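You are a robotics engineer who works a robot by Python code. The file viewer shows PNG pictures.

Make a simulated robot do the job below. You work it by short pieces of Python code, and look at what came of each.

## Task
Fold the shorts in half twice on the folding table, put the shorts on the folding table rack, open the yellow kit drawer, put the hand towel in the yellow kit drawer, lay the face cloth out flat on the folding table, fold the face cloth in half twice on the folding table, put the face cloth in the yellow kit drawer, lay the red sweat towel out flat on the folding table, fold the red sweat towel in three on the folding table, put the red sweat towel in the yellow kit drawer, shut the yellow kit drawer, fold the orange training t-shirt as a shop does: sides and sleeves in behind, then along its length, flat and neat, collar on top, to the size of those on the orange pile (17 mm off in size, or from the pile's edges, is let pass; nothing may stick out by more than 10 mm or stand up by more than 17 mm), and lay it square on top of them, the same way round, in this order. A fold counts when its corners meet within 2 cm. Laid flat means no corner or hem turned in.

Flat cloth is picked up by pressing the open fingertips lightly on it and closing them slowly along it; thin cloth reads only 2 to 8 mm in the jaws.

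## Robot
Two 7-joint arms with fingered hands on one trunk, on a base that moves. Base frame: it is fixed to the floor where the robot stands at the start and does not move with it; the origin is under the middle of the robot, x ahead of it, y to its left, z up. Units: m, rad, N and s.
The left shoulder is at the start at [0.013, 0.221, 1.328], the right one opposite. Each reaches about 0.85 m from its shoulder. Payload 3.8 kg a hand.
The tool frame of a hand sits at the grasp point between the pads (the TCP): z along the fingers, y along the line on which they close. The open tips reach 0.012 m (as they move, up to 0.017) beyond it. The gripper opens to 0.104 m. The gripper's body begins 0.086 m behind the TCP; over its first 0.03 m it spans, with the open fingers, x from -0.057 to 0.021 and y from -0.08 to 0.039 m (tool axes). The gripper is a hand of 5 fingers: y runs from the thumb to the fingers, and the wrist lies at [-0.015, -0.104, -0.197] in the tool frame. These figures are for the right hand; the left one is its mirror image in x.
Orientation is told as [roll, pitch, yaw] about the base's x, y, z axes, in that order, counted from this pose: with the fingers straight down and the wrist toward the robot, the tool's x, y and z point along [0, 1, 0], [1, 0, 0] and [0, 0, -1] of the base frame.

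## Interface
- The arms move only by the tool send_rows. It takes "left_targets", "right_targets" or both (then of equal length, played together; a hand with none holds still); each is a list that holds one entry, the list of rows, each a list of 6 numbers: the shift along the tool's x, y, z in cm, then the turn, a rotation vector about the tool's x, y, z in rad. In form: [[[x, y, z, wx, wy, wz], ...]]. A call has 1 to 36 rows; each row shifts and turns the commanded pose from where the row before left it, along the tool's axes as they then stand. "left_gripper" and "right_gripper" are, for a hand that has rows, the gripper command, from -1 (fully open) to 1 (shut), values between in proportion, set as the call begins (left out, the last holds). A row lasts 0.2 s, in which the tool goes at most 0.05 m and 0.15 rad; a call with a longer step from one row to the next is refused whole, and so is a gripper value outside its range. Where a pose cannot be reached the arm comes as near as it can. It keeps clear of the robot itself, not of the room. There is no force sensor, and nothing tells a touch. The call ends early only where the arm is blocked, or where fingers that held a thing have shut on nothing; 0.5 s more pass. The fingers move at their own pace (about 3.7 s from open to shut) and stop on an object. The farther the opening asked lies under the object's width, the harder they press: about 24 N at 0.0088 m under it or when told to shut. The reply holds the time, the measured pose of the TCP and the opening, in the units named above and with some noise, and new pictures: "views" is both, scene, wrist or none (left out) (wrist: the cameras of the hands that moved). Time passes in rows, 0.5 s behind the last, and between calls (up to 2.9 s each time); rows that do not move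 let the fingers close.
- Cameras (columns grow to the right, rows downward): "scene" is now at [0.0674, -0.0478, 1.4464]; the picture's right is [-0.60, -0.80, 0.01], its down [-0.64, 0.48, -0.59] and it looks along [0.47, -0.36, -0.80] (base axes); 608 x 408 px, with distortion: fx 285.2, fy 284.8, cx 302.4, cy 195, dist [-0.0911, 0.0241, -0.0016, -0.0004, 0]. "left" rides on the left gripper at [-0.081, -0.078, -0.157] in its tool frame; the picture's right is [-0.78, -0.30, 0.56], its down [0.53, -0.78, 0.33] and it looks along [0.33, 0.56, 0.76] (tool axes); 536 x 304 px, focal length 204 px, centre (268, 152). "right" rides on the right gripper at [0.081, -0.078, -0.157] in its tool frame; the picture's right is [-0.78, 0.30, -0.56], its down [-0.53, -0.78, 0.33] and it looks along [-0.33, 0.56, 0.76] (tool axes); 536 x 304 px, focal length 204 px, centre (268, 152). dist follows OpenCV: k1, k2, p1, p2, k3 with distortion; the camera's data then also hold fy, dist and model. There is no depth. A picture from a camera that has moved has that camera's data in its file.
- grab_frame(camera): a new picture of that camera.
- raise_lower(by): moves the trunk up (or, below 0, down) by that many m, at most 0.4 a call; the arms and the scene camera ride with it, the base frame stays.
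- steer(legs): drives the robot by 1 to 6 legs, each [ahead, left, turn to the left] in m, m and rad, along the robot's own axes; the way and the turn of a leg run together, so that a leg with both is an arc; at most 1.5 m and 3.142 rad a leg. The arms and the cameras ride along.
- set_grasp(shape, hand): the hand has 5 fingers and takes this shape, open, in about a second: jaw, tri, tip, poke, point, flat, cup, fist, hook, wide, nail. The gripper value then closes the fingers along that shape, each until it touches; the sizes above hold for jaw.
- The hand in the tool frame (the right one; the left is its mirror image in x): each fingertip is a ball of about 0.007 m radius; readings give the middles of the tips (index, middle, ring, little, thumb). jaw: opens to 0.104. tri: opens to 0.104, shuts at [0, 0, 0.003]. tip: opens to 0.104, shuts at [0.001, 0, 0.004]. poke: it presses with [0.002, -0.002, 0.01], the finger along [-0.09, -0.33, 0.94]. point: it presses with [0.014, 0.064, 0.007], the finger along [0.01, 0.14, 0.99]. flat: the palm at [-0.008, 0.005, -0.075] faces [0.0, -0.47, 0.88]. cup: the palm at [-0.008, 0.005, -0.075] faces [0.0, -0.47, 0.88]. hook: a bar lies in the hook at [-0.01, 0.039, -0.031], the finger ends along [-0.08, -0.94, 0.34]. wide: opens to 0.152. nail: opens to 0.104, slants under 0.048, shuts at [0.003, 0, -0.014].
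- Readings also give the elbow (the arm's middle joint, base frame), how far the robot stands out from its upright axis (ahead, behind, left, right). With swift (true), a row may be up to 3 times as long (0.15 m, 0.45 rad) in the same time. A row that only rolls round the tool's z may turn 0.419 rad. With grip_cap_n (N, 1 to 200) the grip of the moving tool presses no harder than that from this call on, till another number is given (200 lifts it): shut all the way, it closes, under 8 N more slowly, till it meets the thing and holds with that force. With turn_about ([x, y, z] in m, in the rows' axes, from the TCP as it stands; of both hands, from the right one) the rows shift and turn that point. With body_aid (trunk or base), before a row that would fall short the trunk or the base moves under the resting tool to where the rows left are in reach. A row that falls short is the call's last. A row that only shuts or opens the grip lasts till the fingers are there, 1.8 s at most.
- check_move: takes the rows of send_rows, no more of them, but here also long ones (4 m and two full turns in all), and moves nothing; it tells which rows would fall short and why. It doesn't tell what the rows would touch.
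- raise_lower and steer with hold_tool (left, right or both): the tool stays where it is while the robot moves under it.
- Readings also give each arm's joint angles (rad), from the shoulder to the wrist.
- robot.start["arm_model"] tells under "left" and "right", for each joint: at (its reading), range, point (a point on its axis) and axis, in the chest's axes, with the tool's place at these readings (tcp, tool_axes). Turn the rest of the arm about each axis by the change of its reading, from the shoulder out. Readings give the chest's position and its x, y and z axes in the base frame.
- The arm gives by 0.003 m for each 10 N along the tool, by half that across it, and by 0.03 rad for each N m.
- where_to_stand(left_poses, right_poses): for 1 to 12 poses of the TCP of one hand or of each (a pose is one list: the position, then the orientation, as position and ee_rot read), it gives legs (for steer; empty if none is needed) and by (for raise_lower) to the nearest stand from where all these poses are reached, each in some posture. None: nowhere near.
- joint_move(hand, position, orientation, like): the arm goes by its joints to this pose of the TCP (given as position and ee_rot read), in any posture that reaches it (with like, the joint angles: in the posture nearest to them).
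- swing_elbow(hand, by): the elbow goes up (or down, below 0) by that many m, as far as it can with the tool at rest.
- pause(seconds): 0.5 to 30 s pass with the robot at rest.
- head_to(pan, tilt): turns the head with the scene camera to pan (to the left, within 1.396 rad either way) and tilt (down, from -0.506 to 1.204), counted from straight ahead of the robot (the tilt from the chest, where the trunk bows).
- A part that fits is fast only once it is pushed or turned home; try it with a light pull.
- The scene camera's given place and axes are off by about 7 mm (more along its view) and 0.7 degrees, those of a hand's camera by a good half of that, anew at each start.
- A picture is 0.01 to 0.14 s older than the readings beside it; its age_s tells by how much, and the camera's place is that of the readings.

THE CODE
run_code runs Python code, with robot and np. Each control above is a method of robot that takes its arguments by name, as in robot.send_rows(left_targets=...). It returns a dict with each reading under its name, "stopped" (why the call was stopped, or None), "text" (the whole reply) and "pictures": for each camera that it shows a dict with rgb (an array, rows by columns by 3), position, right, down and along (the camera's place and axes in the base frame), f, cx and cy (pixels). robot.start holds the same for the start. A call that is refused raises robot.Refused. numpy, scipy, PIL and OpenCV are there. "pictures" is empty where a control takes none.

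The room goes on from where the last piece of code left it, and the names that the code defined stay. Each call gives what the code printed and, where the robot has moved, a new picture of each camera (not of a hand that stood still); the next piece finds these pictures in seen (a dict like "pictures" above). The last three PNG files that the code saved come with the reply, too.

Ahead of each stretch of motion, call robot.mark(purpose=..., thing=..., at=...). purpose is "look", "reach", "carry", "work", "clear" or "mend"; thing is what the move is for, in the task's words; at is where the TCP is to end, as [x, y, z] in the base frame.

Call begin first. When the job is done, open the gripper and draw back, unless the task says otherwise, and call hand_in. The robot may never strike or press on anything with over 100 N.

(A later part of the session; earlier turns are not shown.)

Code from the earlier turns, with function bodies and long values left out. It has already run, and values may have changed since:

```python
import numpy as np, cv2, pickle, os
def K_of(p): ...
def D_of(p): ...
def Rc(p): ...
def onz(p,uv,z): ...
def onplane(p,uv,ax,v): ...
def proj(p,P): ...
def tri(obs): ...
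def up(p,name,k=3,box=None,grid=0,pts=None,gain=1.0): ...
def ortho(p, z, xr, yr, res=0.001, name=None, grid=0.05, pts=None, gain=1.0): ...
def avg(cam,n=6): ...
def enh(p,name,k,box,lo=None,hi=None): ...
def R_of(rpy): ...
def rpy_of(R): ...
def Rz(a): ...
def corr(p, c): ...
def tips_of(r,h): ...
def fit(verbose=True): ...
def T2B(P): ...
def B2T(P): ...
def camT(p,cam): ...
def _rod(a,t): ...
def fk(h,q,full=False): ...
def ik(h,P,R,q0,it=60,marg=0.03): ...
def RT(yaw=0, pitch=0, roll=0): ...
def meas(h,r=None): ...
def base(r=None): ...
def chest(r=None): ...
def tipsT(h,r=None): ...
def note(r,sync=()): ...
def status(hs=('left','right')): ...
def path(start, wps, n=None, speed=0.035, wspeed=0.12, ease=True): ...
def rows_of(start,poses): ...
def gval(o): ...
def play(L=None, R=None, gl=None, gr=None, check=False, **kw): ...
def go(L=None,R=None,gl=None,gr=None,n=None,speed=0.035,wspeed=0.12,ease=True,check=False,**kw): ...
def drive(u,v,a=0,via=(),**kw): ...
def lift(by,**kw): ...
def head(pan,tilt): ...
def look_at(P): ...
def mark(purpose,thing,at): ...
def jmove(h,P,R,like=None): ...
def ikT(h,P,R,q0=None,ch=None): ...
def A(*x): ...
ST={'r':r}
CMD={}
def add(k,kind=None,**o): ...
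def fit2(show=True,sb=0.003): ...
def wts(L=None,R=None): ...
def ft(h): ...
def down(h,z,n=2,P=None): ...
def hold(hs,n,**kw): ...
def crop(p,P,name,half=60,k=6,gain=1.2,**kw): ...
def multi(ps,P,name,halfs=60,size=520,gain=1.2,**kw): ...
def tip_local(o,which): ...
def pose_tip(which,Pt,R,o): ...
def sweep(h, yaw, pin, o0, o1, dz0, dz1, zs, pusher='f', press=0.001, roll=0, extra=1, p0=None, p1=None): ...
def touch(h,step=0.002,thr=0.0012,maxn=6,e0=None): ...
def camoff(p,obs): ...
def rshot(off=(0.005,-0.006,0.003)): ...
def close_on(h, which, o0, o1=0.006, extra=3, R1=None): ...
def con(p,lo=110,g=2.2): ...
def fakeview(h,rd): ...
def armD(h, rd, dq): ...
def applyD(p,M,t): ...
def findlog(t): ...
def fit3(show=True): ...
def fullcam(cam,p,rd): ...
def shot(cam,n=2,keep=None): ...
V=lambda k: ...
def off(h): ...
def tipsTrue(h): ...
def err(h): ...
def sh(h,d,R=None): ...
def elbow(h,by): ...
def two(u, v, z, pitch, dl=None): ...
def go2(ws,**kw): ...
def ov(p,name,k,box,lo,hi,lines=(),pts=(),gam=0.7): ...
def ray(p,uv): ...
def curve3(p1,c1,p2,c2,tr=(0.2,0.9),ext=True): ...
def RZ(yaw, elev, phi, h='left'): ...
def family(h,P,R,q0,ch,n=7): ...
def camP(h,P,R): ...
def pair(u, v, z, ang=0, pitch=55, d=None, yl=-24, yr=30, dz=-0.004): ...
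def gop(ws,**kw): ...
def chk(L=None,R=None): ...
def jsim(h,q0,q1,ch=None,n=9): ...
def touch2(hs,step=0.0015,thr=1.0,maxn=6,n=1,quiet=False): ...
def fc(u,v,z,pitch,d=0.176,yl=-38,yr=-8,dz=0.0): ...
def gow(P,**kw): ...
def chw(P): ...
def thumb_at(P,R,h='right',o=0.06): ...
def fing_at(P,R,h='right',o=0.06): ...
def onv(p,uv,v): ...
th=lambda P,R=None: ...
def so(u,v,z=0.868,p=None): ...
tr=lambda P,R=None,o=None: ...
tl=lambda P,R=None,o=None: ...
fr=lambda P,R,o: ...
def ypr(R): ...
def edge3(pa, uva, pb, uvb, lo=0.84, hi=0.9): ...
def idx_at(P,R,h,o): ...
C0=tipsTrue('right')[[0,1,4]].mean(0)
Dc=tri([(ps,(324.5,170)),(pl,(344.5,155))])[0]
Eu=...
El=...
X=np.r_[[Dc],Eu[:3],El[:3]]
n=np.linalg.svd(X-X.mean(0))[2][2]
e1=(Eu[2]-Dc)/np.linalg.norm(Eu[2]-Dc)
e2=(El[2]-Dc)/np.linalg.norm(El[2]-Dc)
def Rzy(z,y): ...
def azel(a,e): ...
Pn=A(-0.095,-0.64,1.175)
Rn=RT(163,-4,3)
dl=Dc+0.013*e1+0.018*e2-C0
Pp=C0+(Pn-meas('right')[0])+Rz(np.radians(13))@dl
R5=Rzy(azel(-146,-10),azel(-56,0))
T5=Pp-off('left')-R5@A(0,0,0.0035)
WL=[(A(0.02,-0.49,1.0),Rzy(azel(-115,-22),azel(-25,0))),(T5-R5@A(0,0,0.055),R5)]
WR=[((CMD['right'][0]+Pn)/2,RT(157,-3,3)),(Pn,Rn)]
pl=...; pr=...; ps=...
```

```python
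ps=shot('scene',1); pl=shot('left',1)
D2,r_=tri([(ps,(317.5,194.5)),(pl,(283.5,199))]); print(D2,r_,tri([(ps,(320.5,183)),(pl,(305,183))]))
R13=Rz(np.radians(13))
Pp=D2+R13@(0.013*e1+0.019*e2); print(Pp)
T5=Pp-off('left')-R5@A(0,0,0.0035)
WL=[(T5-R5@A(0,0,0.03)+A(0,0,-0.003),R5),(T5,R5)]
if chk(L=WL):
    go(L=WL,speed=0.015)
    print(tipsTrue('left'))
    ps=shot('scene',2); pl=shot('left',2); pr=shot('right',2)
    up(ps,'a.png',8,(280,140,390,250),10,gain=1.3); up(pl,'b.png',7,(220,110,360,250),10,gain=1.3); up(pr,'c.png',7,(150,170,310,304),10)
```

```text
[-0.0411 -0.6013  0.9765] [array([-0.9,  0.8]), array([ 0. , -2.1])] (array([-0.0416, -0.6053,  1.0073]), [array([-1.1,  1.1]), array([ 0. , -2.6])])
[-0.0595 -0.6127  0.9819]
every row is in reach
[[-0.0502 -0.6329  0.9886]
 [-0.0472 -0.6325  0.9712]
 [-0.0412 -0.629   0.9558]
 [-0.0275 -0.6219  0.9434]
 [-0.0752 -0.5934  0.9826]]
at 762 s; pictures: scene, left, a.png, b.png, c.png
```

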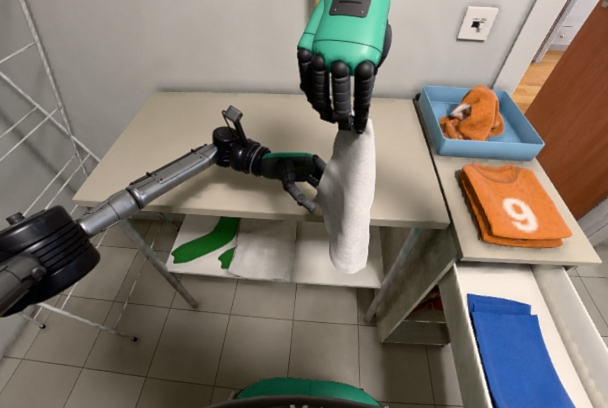

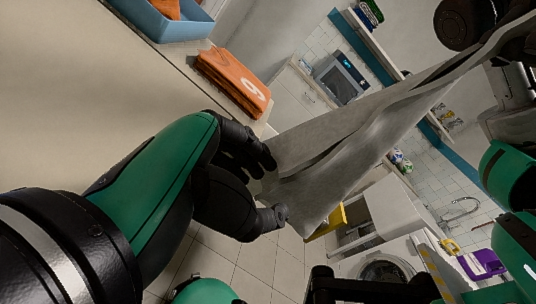

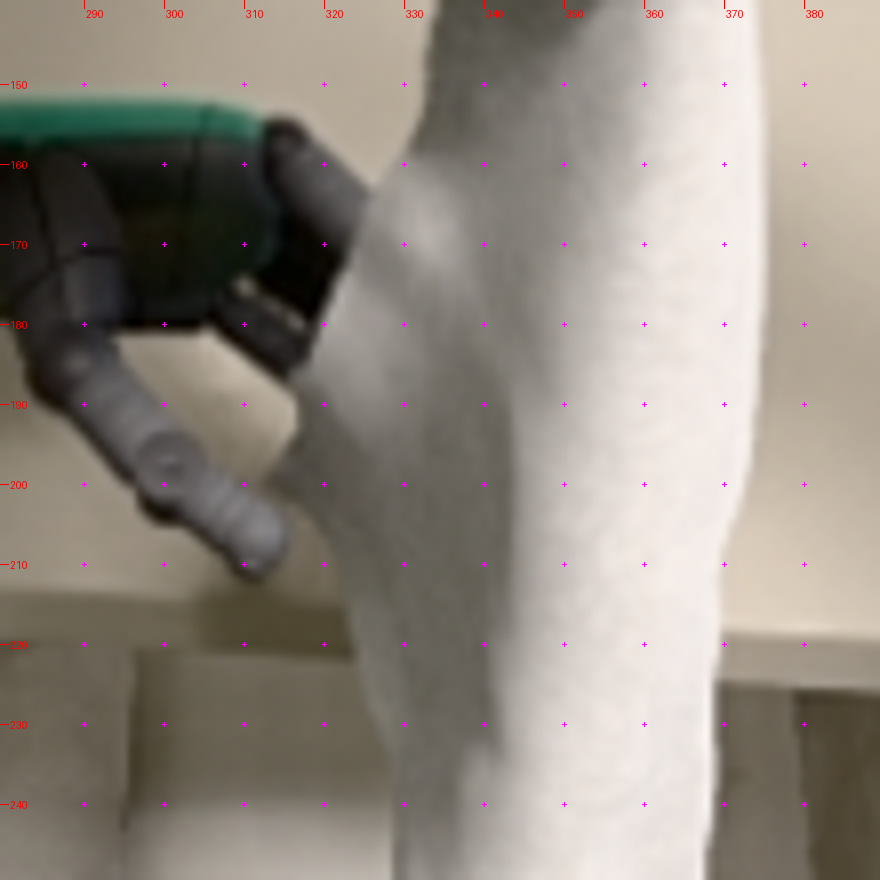

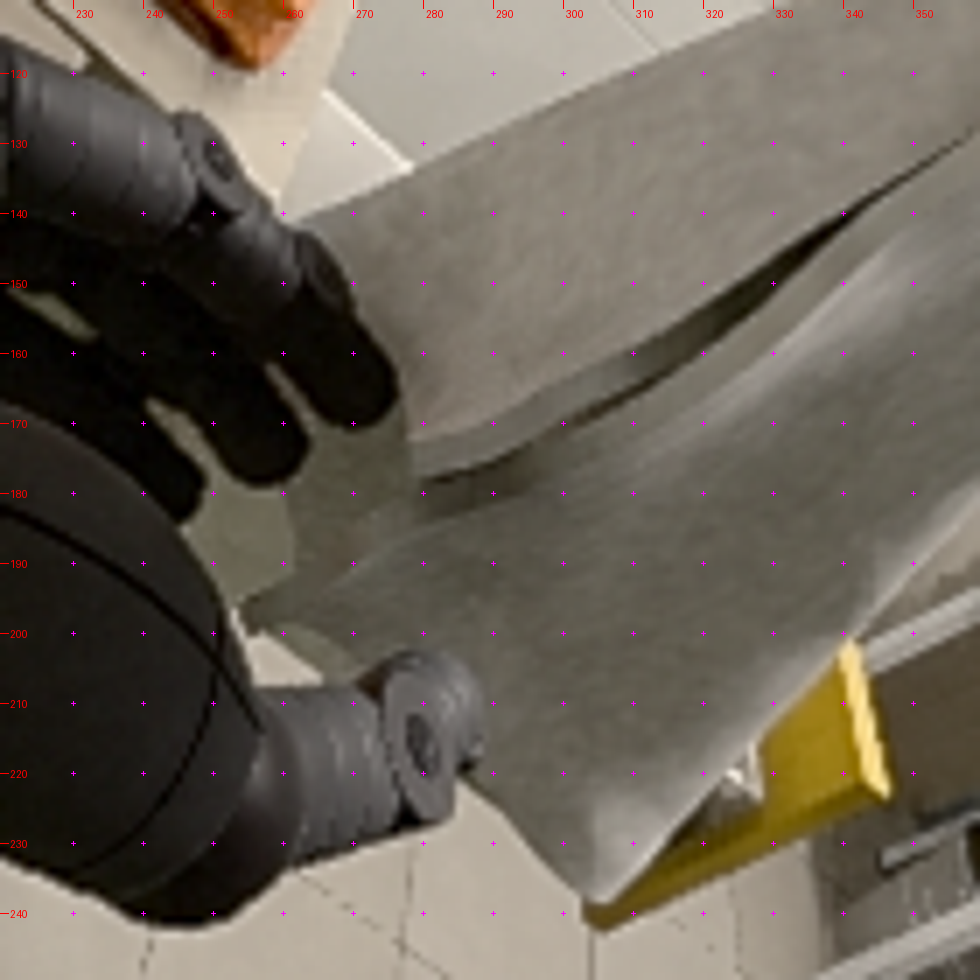

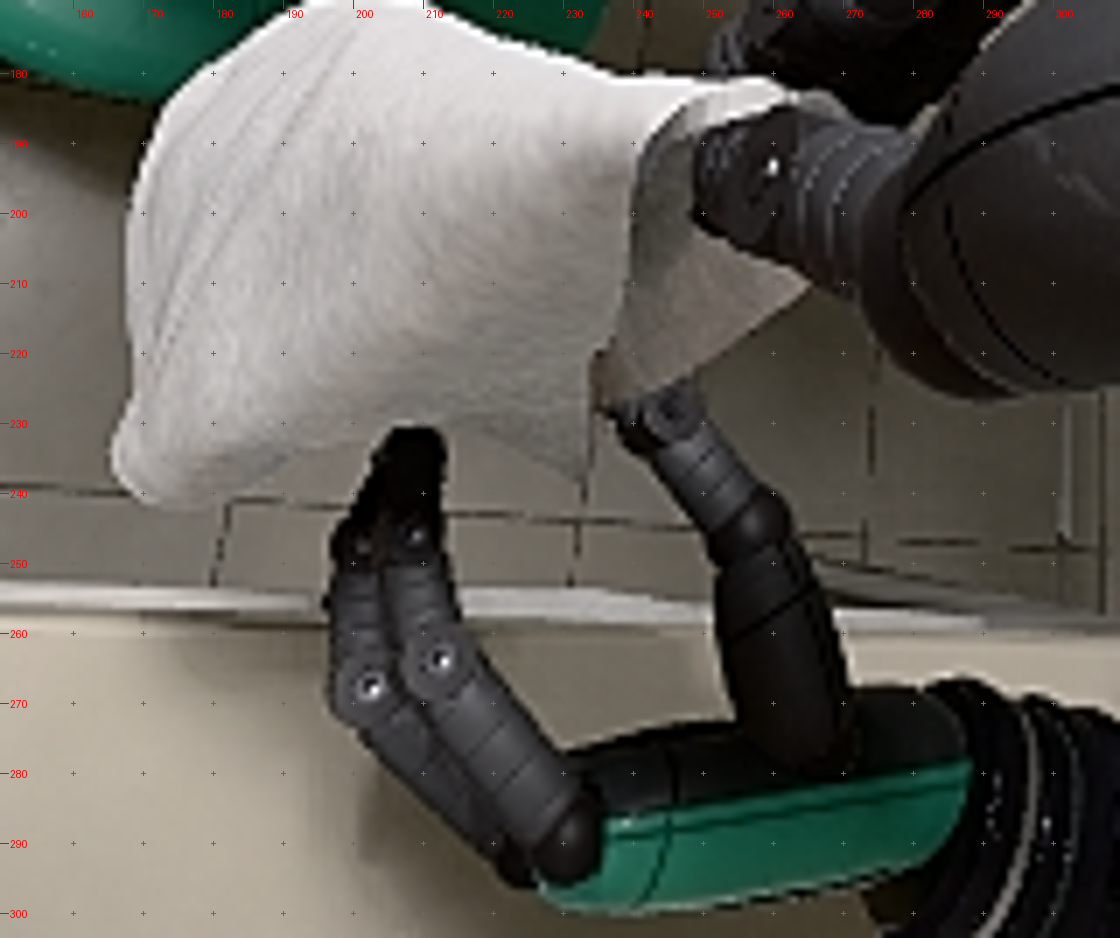

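```python
go(L=[(T5+A(-0.001,0.002,-0.002),R5)],n=8,gl=1.0)
print(ST['r']['left_opening'],tipsTrue('left'))
pl=shot('left',2); up(pl,'b.png',7,(220,110,360,250),10,gain=1.3)
c,Rch=chest()
for bu in(-0.44,-0.40):
  ch=(c+A(bu+0.484,0,0),Rch); print(bu)
  for h,P,R in [('left',A(0.18,-0.58,1.09),RT(-90,5,5)),('left',A(0.18,-0.42,0.97),RT(-90,0,10)),('left',A(0.18,-0.53,0.88),RT(-90,-20,10)),
              ('right',A(0.0,-0.58,1.09),RT(90,0,-50)),('right',A(0.0,-0.42,0.97),RT(90,0,-50)),('right',A(0.0,-0.53,0.88),RT(90,20,-50))]:
    q,e=ikT(h,P,R,ch=ch); print(h,P,np.round(q,2),round(e,4),np.round(R[:,2],2),np.round(camP(h,P,R),2))
```

```text
0.0 [[-0.0614 -0.6155  0.9866]
 [-0.0604 -0.611   0.9703]
 [-0.0551 -0.6069  0.9544]
 [-0.0423 -0.5999  0.9404]
 [-0.0679 -0.6038  0.981 ]]
-0.44
left [ 0.18 -0.58  1.09] [ 1.52  0.28 -1.16  0.8   1.84 -1.36 -1.13] 0.0 [ 0.09 -0.09 -0.99] [ 0.09 -0.49  1.23]
left [ 0.18 -0.42  0.97] [ 1.3   0.59 -1.15  0.93  1.82 -1.29 -1.43] 0.0 [ 0.17  0.   -0.98] [ 0.07 -0.34  1.11]
left [ 0.18 -0.53  0.88] [ 1.36  0.22 -1.51  0.76  1.59 -1.12 -1.17] 0.0001 [ 0.17  0.34 -0.93] [ 0.07 -0.5   1.04]
right [ 0.   -0.58  1.09] [ 1.6   0.75 -1.59  2.3   0.67 -0.9  -0.01] 0.0 [ 0.77 -0.   -0.64] [-0.17 -0.66  1.13]
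right [ 0.   -0.42  0.97] [ 1.32  0.16 -1.69  1.81  0.27 -0.96  0.17] 0.0 [ 0.77 -0.   -0.64] [-0.17 -0.5   1.01]
right [ 0.   -0.53  0.88] [ 0.4   0.53 -1.08  1.9  -0.03 -0.36 -0.24] 0.0002 [ 0.77  0.22 -0.6 ] [-0.17 -0.62  0.89]
-0.4
left [ 0.18 -0.58  1.09] [ 1.46  0.44 -1.14  1.14  1.81 -1.32 -0.96] 0.0001 [ 0.09 -0.09 -0.99] [ 0.09 -0.49  1.23]
left [ 0.18 -0.42  0.97] [ 1.22  0.75 -1.11  1.23  1.79 -1.24 -1.31] 0.0001 [ 0.17  0.   -0.98] [ 0.07 -0.34  1.11]
left [ 0.18 -0.53  0.88] [ 1.33  0.39 -1.49  1.1   1.49 -1.11 -0.98] 0.0 [ 0.17  0.34 -0.93] [ 0.07 -0.5   1.04]
right [ 0.   -0.58  1.09] [ 1.61  0.76 -1.6   2.43  0.61 -0.99  0.09] 0.0 [ 0.77 -0.   -0.64] [-0.17 -0.66  1.13]
right [ 0.   -0.42  0.97] [ 1.32  0.15 -1.73  1.91  0.22 -1.06  0.24] 0.0001 [ 0.77 -0.   -0.64] [-0.17 -0.5   1.01]
right [ 0.   -0.53  0.88] [ 0.32  0.57 -1.11  2.   -0.2  -0.4  -0.12] 0.0 [ 0.77  0.22 -0.6 ] [-0.17 -0.62  0.89]
at 766 s; pictures: scene, left, b.png
```

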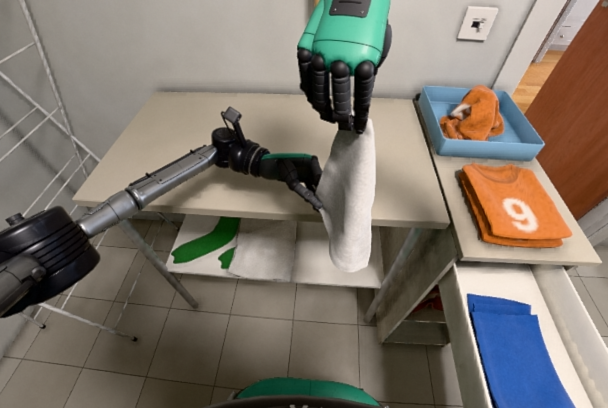

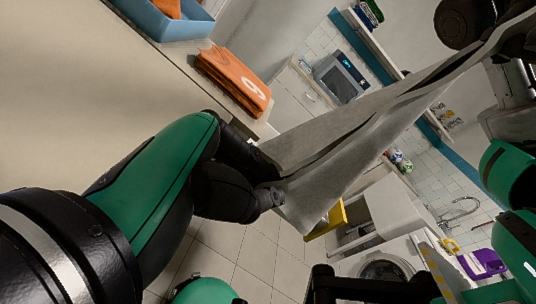

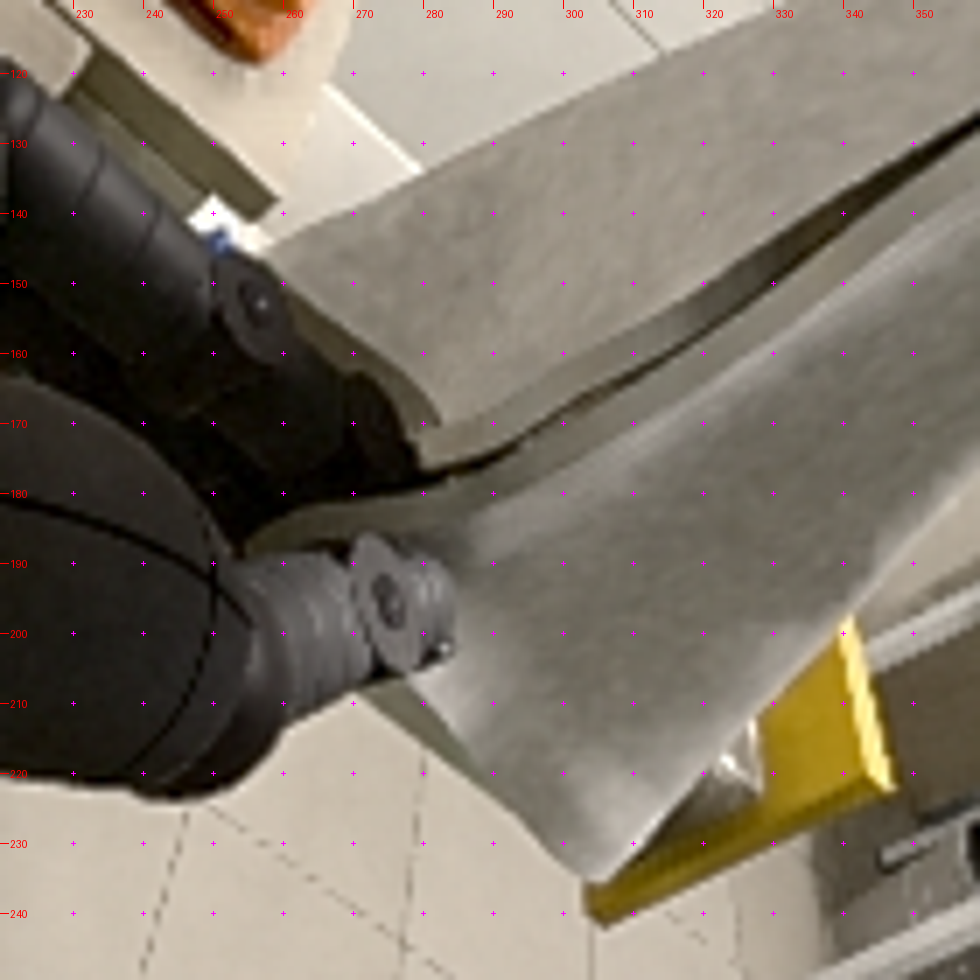

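```python
WL=[(A(0.02,-0.605,1.035),Rzy(azel(-150,-35),azel(-62,0))),(A(0.10,-0.60,1.10),Rzy(azel(-160,-70),azel(-80,0))),(A(0.14,-0.60,1.125),RT(-90,0,5))]
WR=[(A(-0.09,-0.63,1.17),RT(140,-2,-12)),(A(-0.07,-0.61,1.15),RT(110,0,-35)),(A(-0.042,-0.60,1.125),RT(90,0,-50))]
n=22
pL=path(CMD['left'],WL,n); pR=path(CMD['right'],WR,n); print(len(pL),len(pR),np.round([np.linalg.norm(a[0]-b[0]) for a,b in zip(pL,pR)],3))
if chk(L=WL,R=WR) and max(np.linalg.norm(a[0]-b[0]) for a,b in zip(pL,pR))<0.202:
    mark('work','face cloth',WL[-1][0]+A(0.044,0,0))
    play(L=pL,R=pR)
    drive(-0.44,-0.613,0)
    status()
    ps=shot('scene',2); pl=shot('left',2); pr=shot('right',2)
    up(ps,'a.png',2,gain=1.2); up(pl,'b.png',2); up(pr,'c.png',2)
```

```text
22 22 [0.197 0.195 0.191 0.186 0.182 0.179 0.177 0.176 0.175 0.175 0.175 0.175 0.176 0.178 0.18  0.181 0.182 0.182 0.182 0.182 0.182 0.182]
every row is in reach
t 774.0 base [-0.4347 -0.6092  0.0045] chest [-0.4483 -0.6113  1.2431] trunk [-0.314, 0.142] out [0.68, 0.34, 0.36, 0.47]
  left [ 0.1855 -0.5966  1.1241] err [0. 0. 0.] mm [0. 0. 0.] open 0.0 q [1.66, 0.162, -1.267, 0.661, 1.876, -1.403, -1.105] elb [-0.1196 -0.3696  1.26  ]
  right [ 0.0028 -0.5968  1.1245] err [0. 0. 0.] mm [0. 0. 0.] open 0.0 q [1.665, 0.829, -1.531, 2.334, 0.815, -0.894, -0.087] elb [-0.1911 -1.027   1.2508]
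at 775 s; pictures: scene, right, left, a.png, b.png, c.png
```

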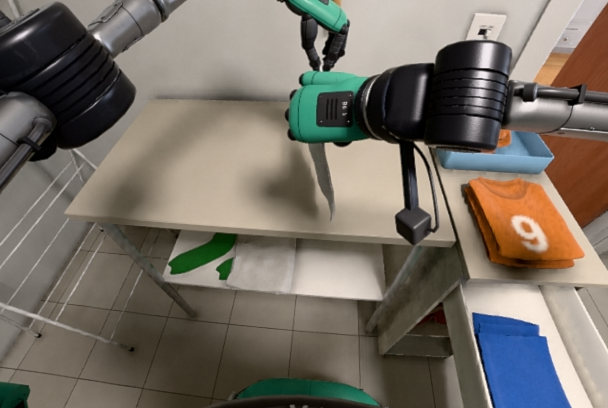

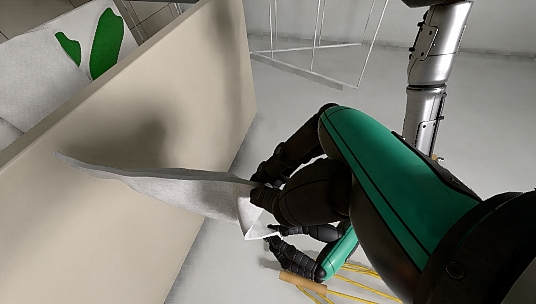

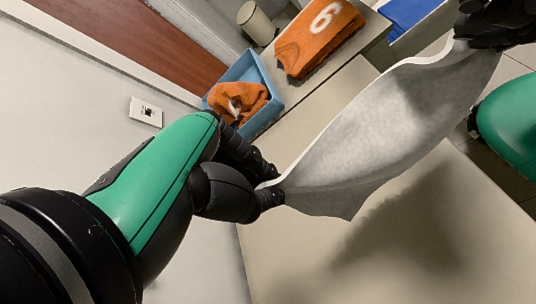

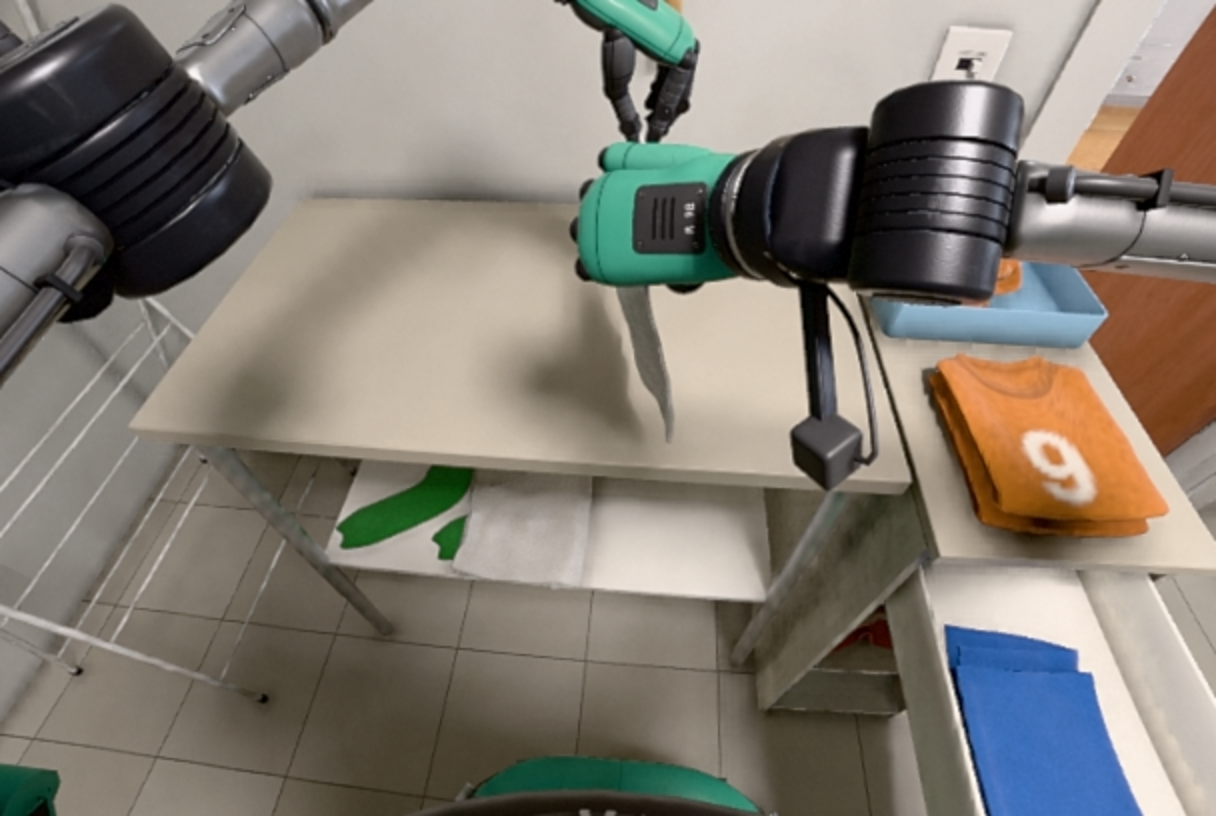

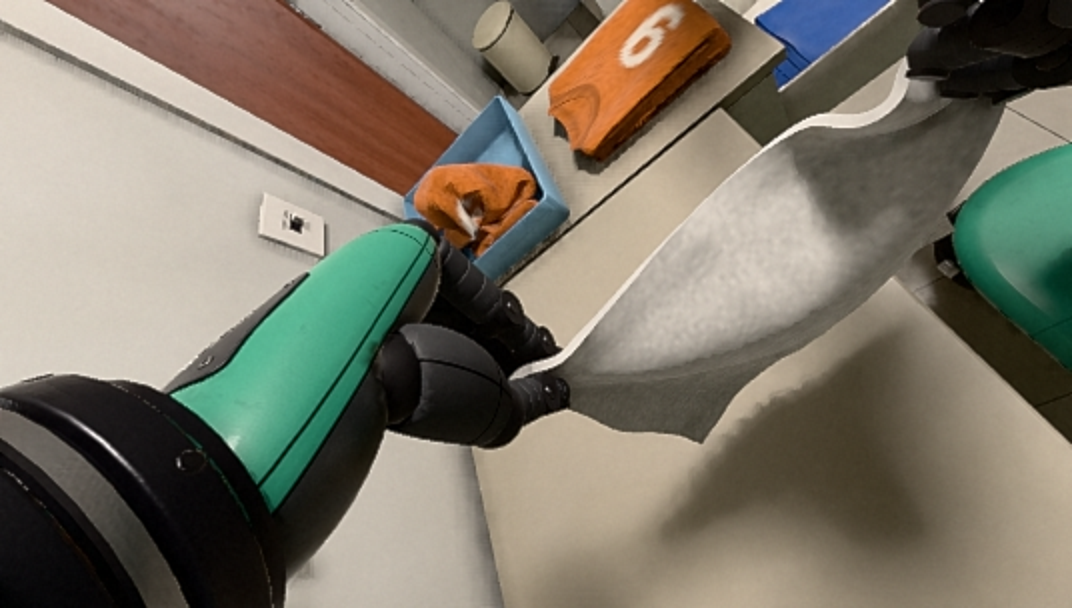

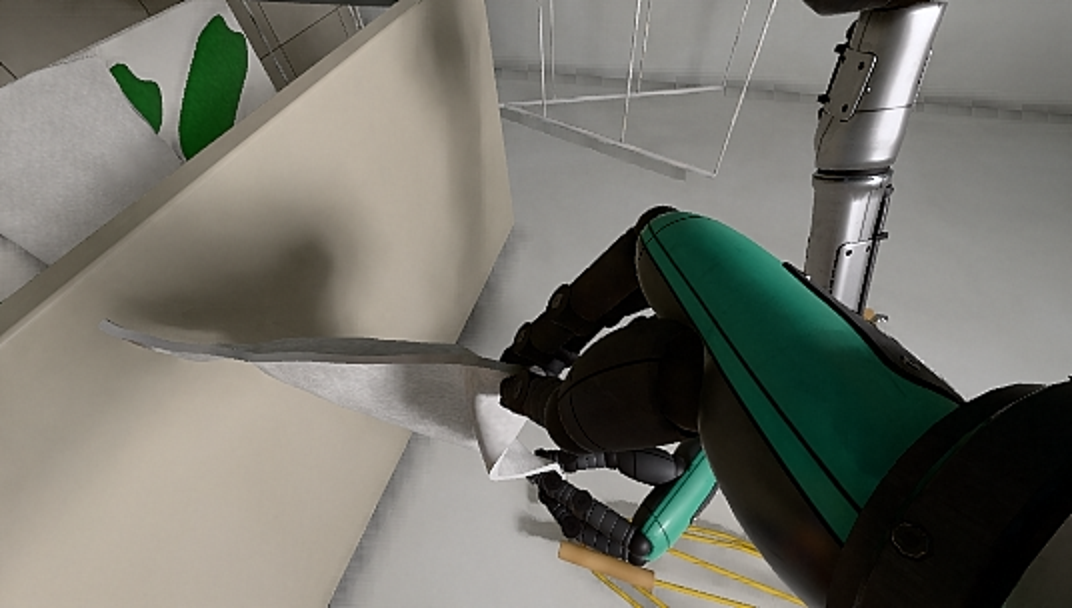

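```python
print(tri([(ps,(334,221)),(pr,(51,162))]))
for z in(0.91,0.92): print(onz(pl,(351,221.5),z))
print(tipsTrue('right')[[0,1,4]].mean(0),tipsTrue('left')[[0,1,4]].mean(0))
print(edge3(pl,[(300,160),(330,125),(360,95),(395,65),(425,59),(445,50)],pr,[(280,233),(246,239),(238,225),(238,198),(250,196)],1.08,1.16))
def fl(v,z,ul=0.186,ur=-0.008,pl_=0,pr_=0,dv=0,dz=0): return (A(ul,v+dv,z+dz),RT(-90,pl_,8)),(A(ur,v,z),RT(90,pr_,-50))
P1=[fl(-0.62,1.085),fl(-0.585,1.058),fl(-0.52,1.025),fl(-0.47,0.99),fl(-0.445,0.97)]
chw(P1)
```

```text
(array([-0.0138, -0.6339,  0.9273]), [array([-0.1, -0.4]), array([-1. , -0.3])])
[ 0.1906 -0.5725  0.91  ]
[ 0.1878 -0.571   0.92  ]
[ 0.0071 -0.5987  1.1241] [ 0.1881 -0.5921  1.1183]
(300, 160) [ 0.1477 -0.605   1.1183] 0.0
(330, 125) [ 0.1089 -0.6148  1.1217] 0.0
(360, 95) [ 0.0764 -0.6289  1.1107] 0.1
(395, 65) [ 0.0442 -0.631   1.1127] 0.2
(425, 59) [ 0.0276 -0.6223  1.108 ] 0.1
(445, 50) [ 0.0164 -0.6186  1.1083] 0.2
[[ 0.1477 -0.605   1.1183]
 [ 0.1089 -0.6148  1.1217]
 [ 0.0764 -0.6289  1.1107]
 [ 0.0442 -0.631   1.1127]
 [ 0.0276 -0.6223  1.108 ]
 [ 0.0164 -0.6186  1.1083]]
every row is in reach
at 776 s; pictures: scene
```

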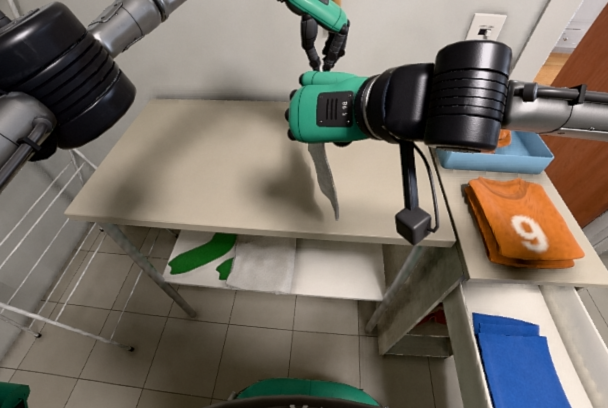

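```python
def fl(v,z,ul=0.189,ur=-0.005,pl_=0,pr_=0,dv=0,dz=0.004): return (A(ul,v+dv,z+dz),RT(-90,pl_,10)),(A(ur,v,z),RT(90,pr_,-50))
P1=[fl(-0.635,1.085),fl(-0.63,1.06),fl(-0.57,1.05),fl(-0.515,1.025),fl(-0.47,0.99),fl(-0.45,0.97)]
if chw(P1):
    mark('work','face cloth',P1[-1][1][0])
    gow(P1,speed=0.02)
    status()
    ps=shot('scene',3); pl=shot('left',3); pr=shot('right',3)
    ortho(ps,0.863,(-0.06,0.26),(-0.70,-0.38),0.0004,'a.png',0.02); up(pl,'b.png',2); up(pr,'c.png',2)
```

```text
every row is in reach
t 780.2 base [-0.4351 -0.6093  0.0045] chest [-0.4511 -0.6114  1.2437] trunk [-0.314, 0.142] out [0.68, 0.34, 0.42, 0.35]
  left [ 0.1868 -0.4496  0.9748] err [-2.1545  0.4255  0.8   ] mm [-0.002 -0.001  0.002] open 0.0 q [1.363, 0.529, -1.253, 0.895, 1.871, -1.236, -1.405] elb [-0.1528 -0.2669  1.181 ]
  right [-0.0071 -0.4498  0.9712] err [-2.0998  0.2303  1.2   ] mm [ 0.002 -0.001 -0.006] open 0.0 q [1.29, 0.269, -1.681, 1.923, 0.232, -0.979, 0.162] elb [-0.1389 -0.881   1.143 ]
at 780 s; pictures: scene, right, left, a.png, b.png, c.png
```

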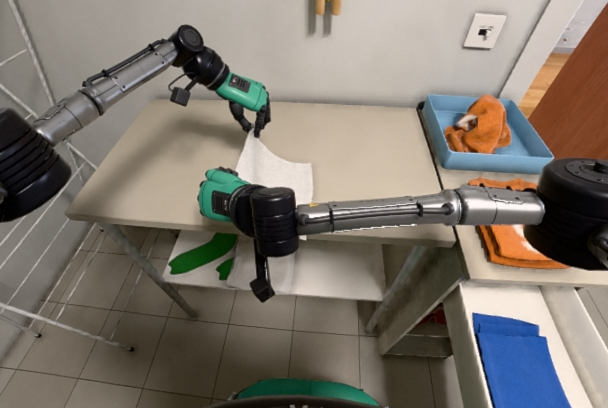

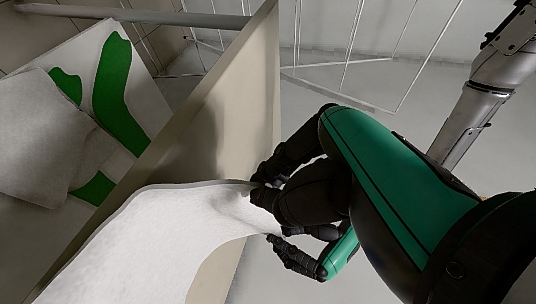

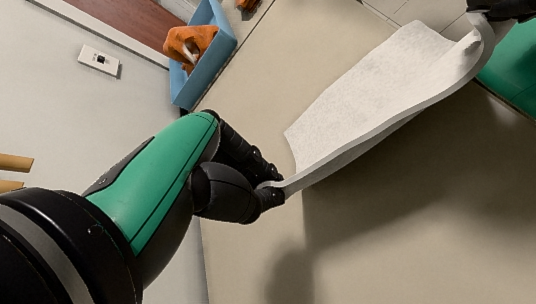

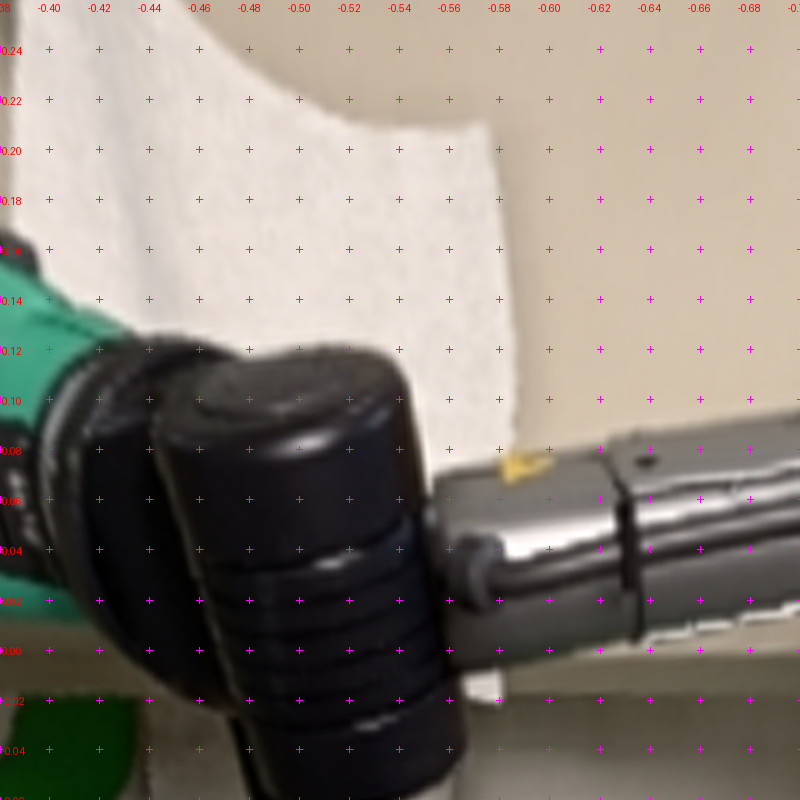

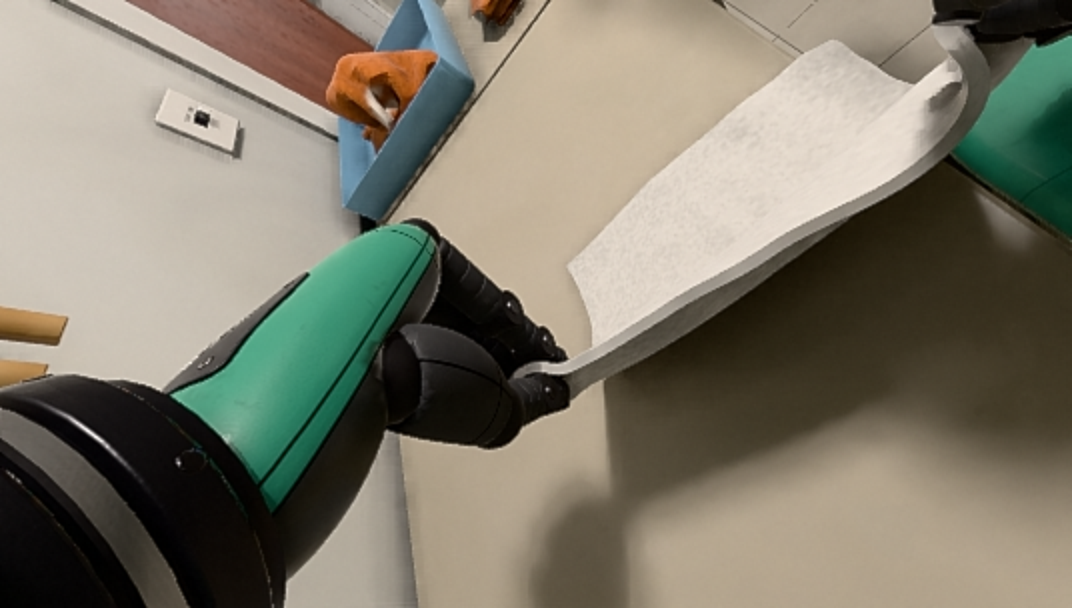

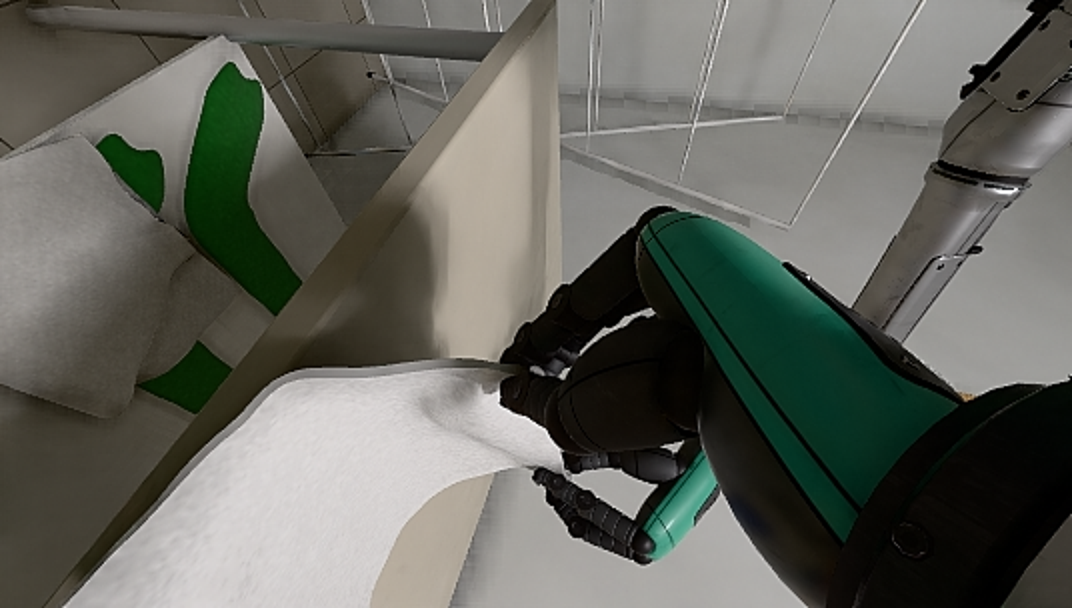

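```python
print(tri([(ps,so(0.211,-0.5755,0.863)),(pl,(284,133.5))]),tri([(ps,so(-0.021,-0.581,0.863)),(pl,(417,20))]))
def fl(v,z,ul=0.193,ur=-0.005,pl_=0,pr_=0,dv=0.003,dz=0.005): return (A(ul,v+dv,z+dz),RT(-90,pl_,10)),(A(ur,v,z),RT(90,pr_,-50))
P2=[fl(-0.48,0.955,ul=0.191,pl_=-4,pr_=5),fl(-0.515,0.93,pl_=-10,pr_=14),fl(-0.54,0.90,pl_=-17,pr_=22),fl(-0.547,0.884,pl_=-20,pr_=25)]
if chw(P2):
    mark('work','face cloth',P2[-1][1][0])
    gow(P2,speed=0.015)
    status(); print(tipsTrue('right'),tipsTrue('left'))
    ps=shot('scene',3); pl=shot('left',3); pr=shot('right',3)
    ortho(ps,0.868,(-0.06,0.26),(-0.70,-0.38),0.0004,'a.png',0.02); up(pl,'b.png',3); up(pr,'c.png',6,(160,120,340,280),10)
```

```text
(array([ 0.206 , -0.5751,  0.8659]), [array([-0.3,  0.5]), array([-0.9, -0.1])]) (array([-0.017 , -0.5799,  0.8549]), [array([-0.4,  0.3]), array([-1.,  0.])])
every row is in reach
t 783.3 base [-0.4351 -0.6093  0.0045] chest [-0.4513 -0.6117  1.2438] trunk [-0.314, 0.142] out [0.68, 0.34, 0.36, 0.45]
  left [ 0.1912 -0.5445  0.8899] err [-1.7962 -0.4903  0.9   ] mm [-0.002 -0.007  0.003] open 0.0 q [1.367, 0.115, -1.456, 0.611, 1.566, -1.14, -1.22] elb [-0.1275 -0.3858  1.1701]
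  right [-0.0069 -0.5469  0.8854] err [-1.8799  0.0844  1.4   ] mm [-0.002 -0.001 -0.002] open 0.0 q [0.658, 0.693, -1.396, 1.93, -0.696, -0.353, 0.693] elb [-0.2682 -0.9965  1.044 ]
[[-0.0068 -0.5418  0.8808]
 [ 0.0033 -0.5472  0.8914]
 [ 0.0116 -0.5559  0.9059]
 [ 0.0119 -0.5628  0.9234]
 [-0.003  -0.5539  0.881 ]] [[ 0.1857 -0.544   0.8822]
 [ 0.2039 -0.5408  0.8883]
 [ 0.2178 -0.544   0.8929]
 [ 0.2318 -0.5502  0.9062]
 [ 0.1912 -0.5318  0.8879]]
at 783 s; pictures: scene, right, left, a.png, b.png, c.png
```

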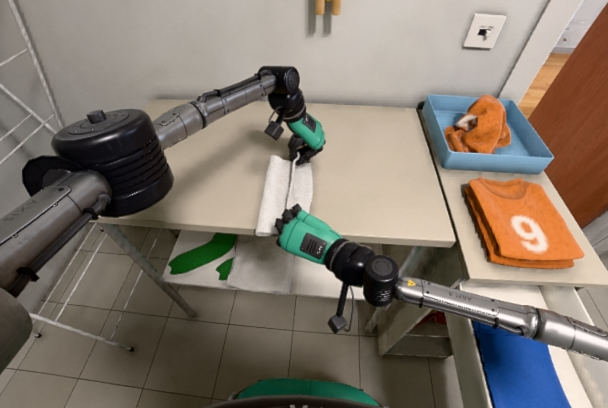

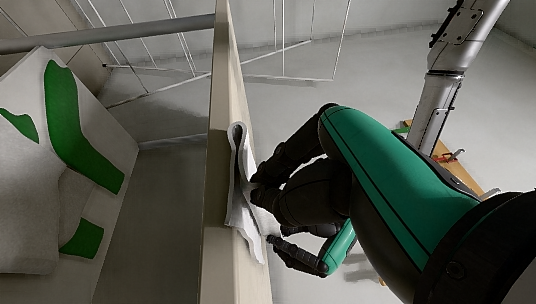

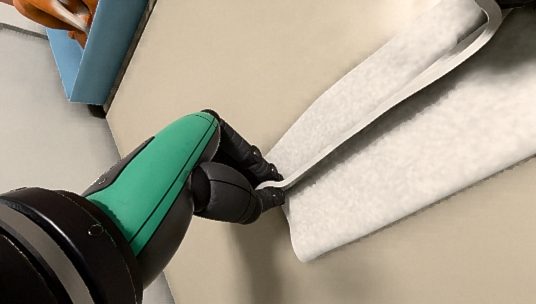

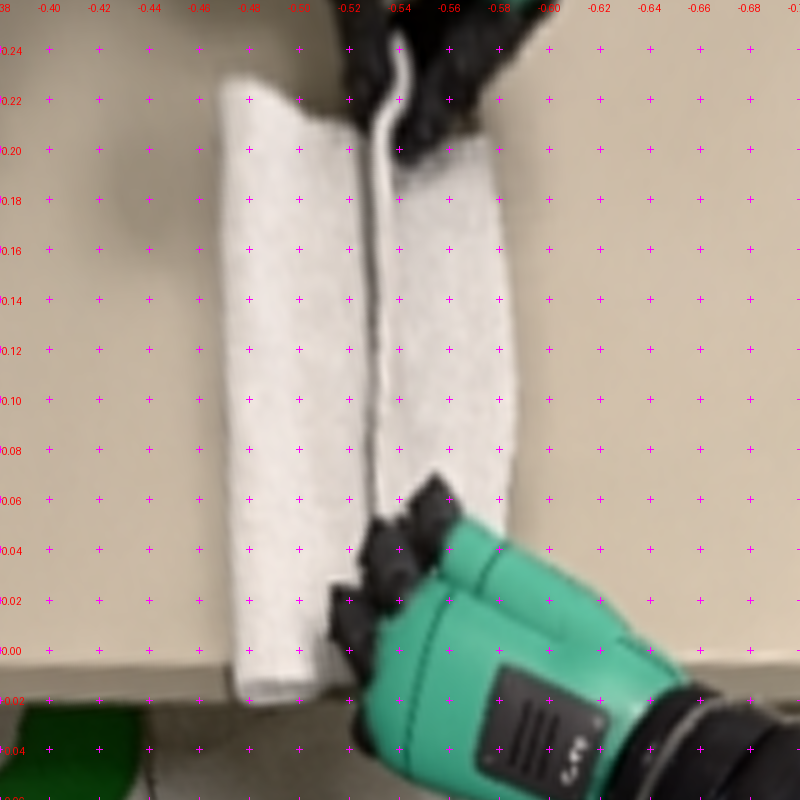

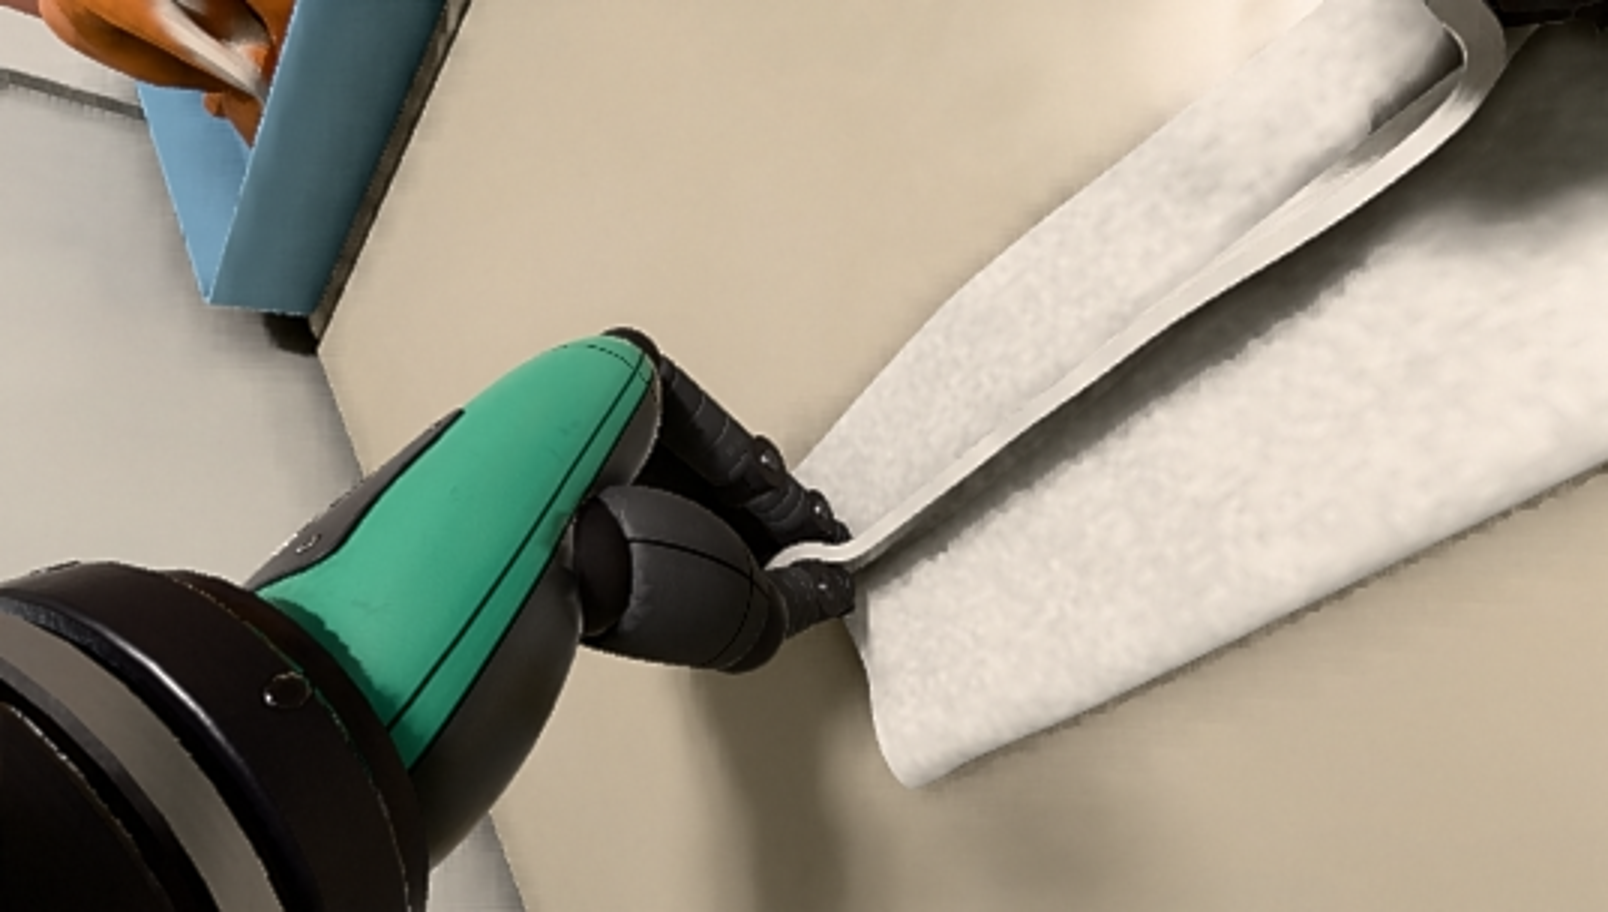

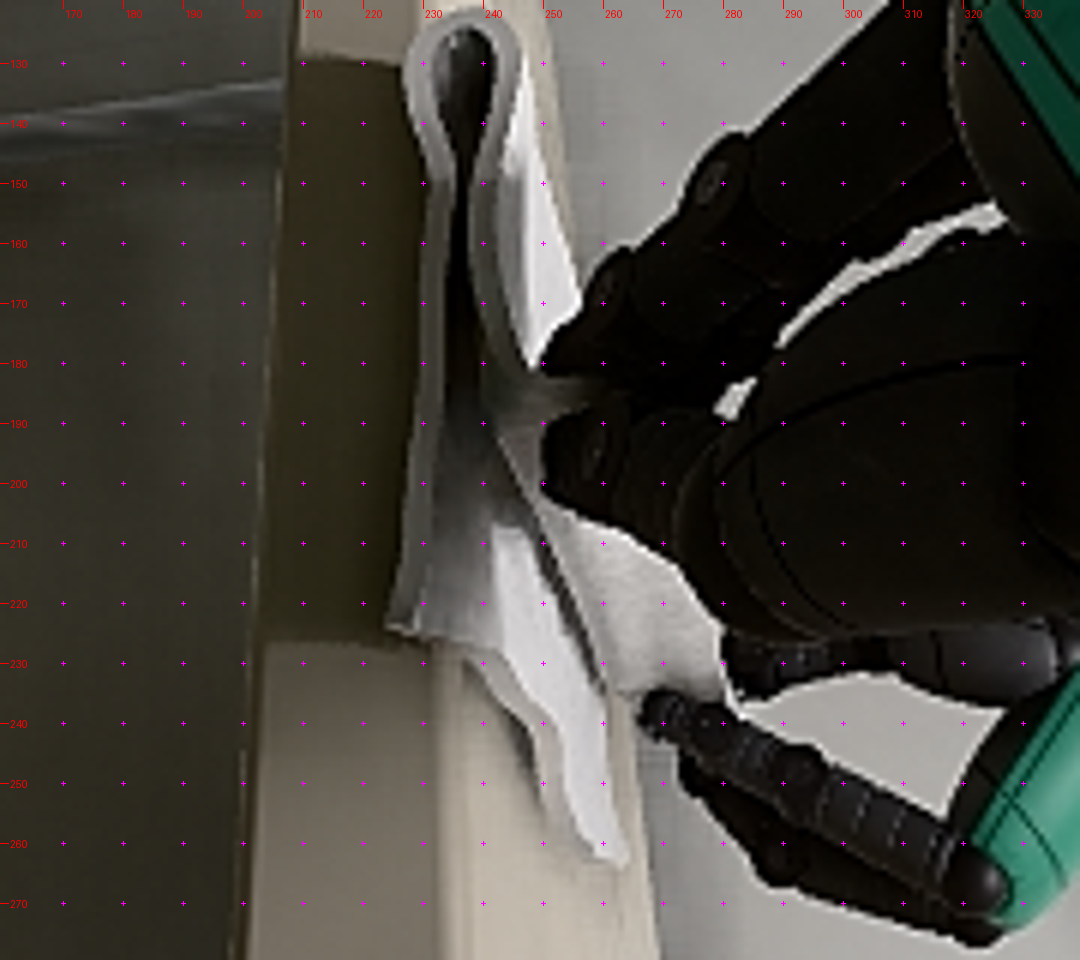

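```python
E=edge3(ps,[so(u,v,0.868) for u,v in[(0.19,-0.533),(0.16,-0.533),(0.13,-0.5325),(0.10,-0.532),(0.07,-0.5315),(0.05,-0.532)]],pl,[(283,184),(300,171),(340,139),(370,117),(400,95),(430,74),(460,58),(485,40)],0.87,0.92)
print('far tail',tri([(ps,so(0.246,-0.538,0.868)),(pl,(257,187))]))
print('near low corner',onplane(pr,(227,224),0,-0.018),'apex',onplane(pr,(236,121),0,-0.018),'neck',onplane(pr,(238,160),0,-0.018),onplane(pr,(243,178),0,-0.018),onplane(pr,(252,184),0,-0.02))
up(ps,'a.png',10,(250,135,330,245),5,gain=1.0)
```

```text
[293.4185 165.9755] [ 0.1594 -0.5372  0.8977] 0.0
[292.1297 174.4111] [ 0.1265 -0.5379  0.9025] 0.0
[290.5623 183.3179] [ 0.0948 -0.538   0.9067] 0.0
[288.9058 192.7434] [ 0.0657 -0.5378  0.9083] 0.0
[287.1538 202.7279] [ 0.0427 -0.5365  0.9025] 0.0
[286.3014 209.7401] [ 0.0272 -0.5364  0.8983] 0.4
far tail (array([ 0.1804, -0.5444,  0.9237]), [array([-0.5,  0.6]), array([-2.3, -0.4])])
near low corner [-0.018  -0.5801  0.8566] apex [-0.018  -0.4732  0.8674] neck [-0.018  -0.5238  0.8673] [-0.018  -0.5432  0.8707] [-0.02   -0.5513  0.878 ]
at 783 s; pictures: a.png
```

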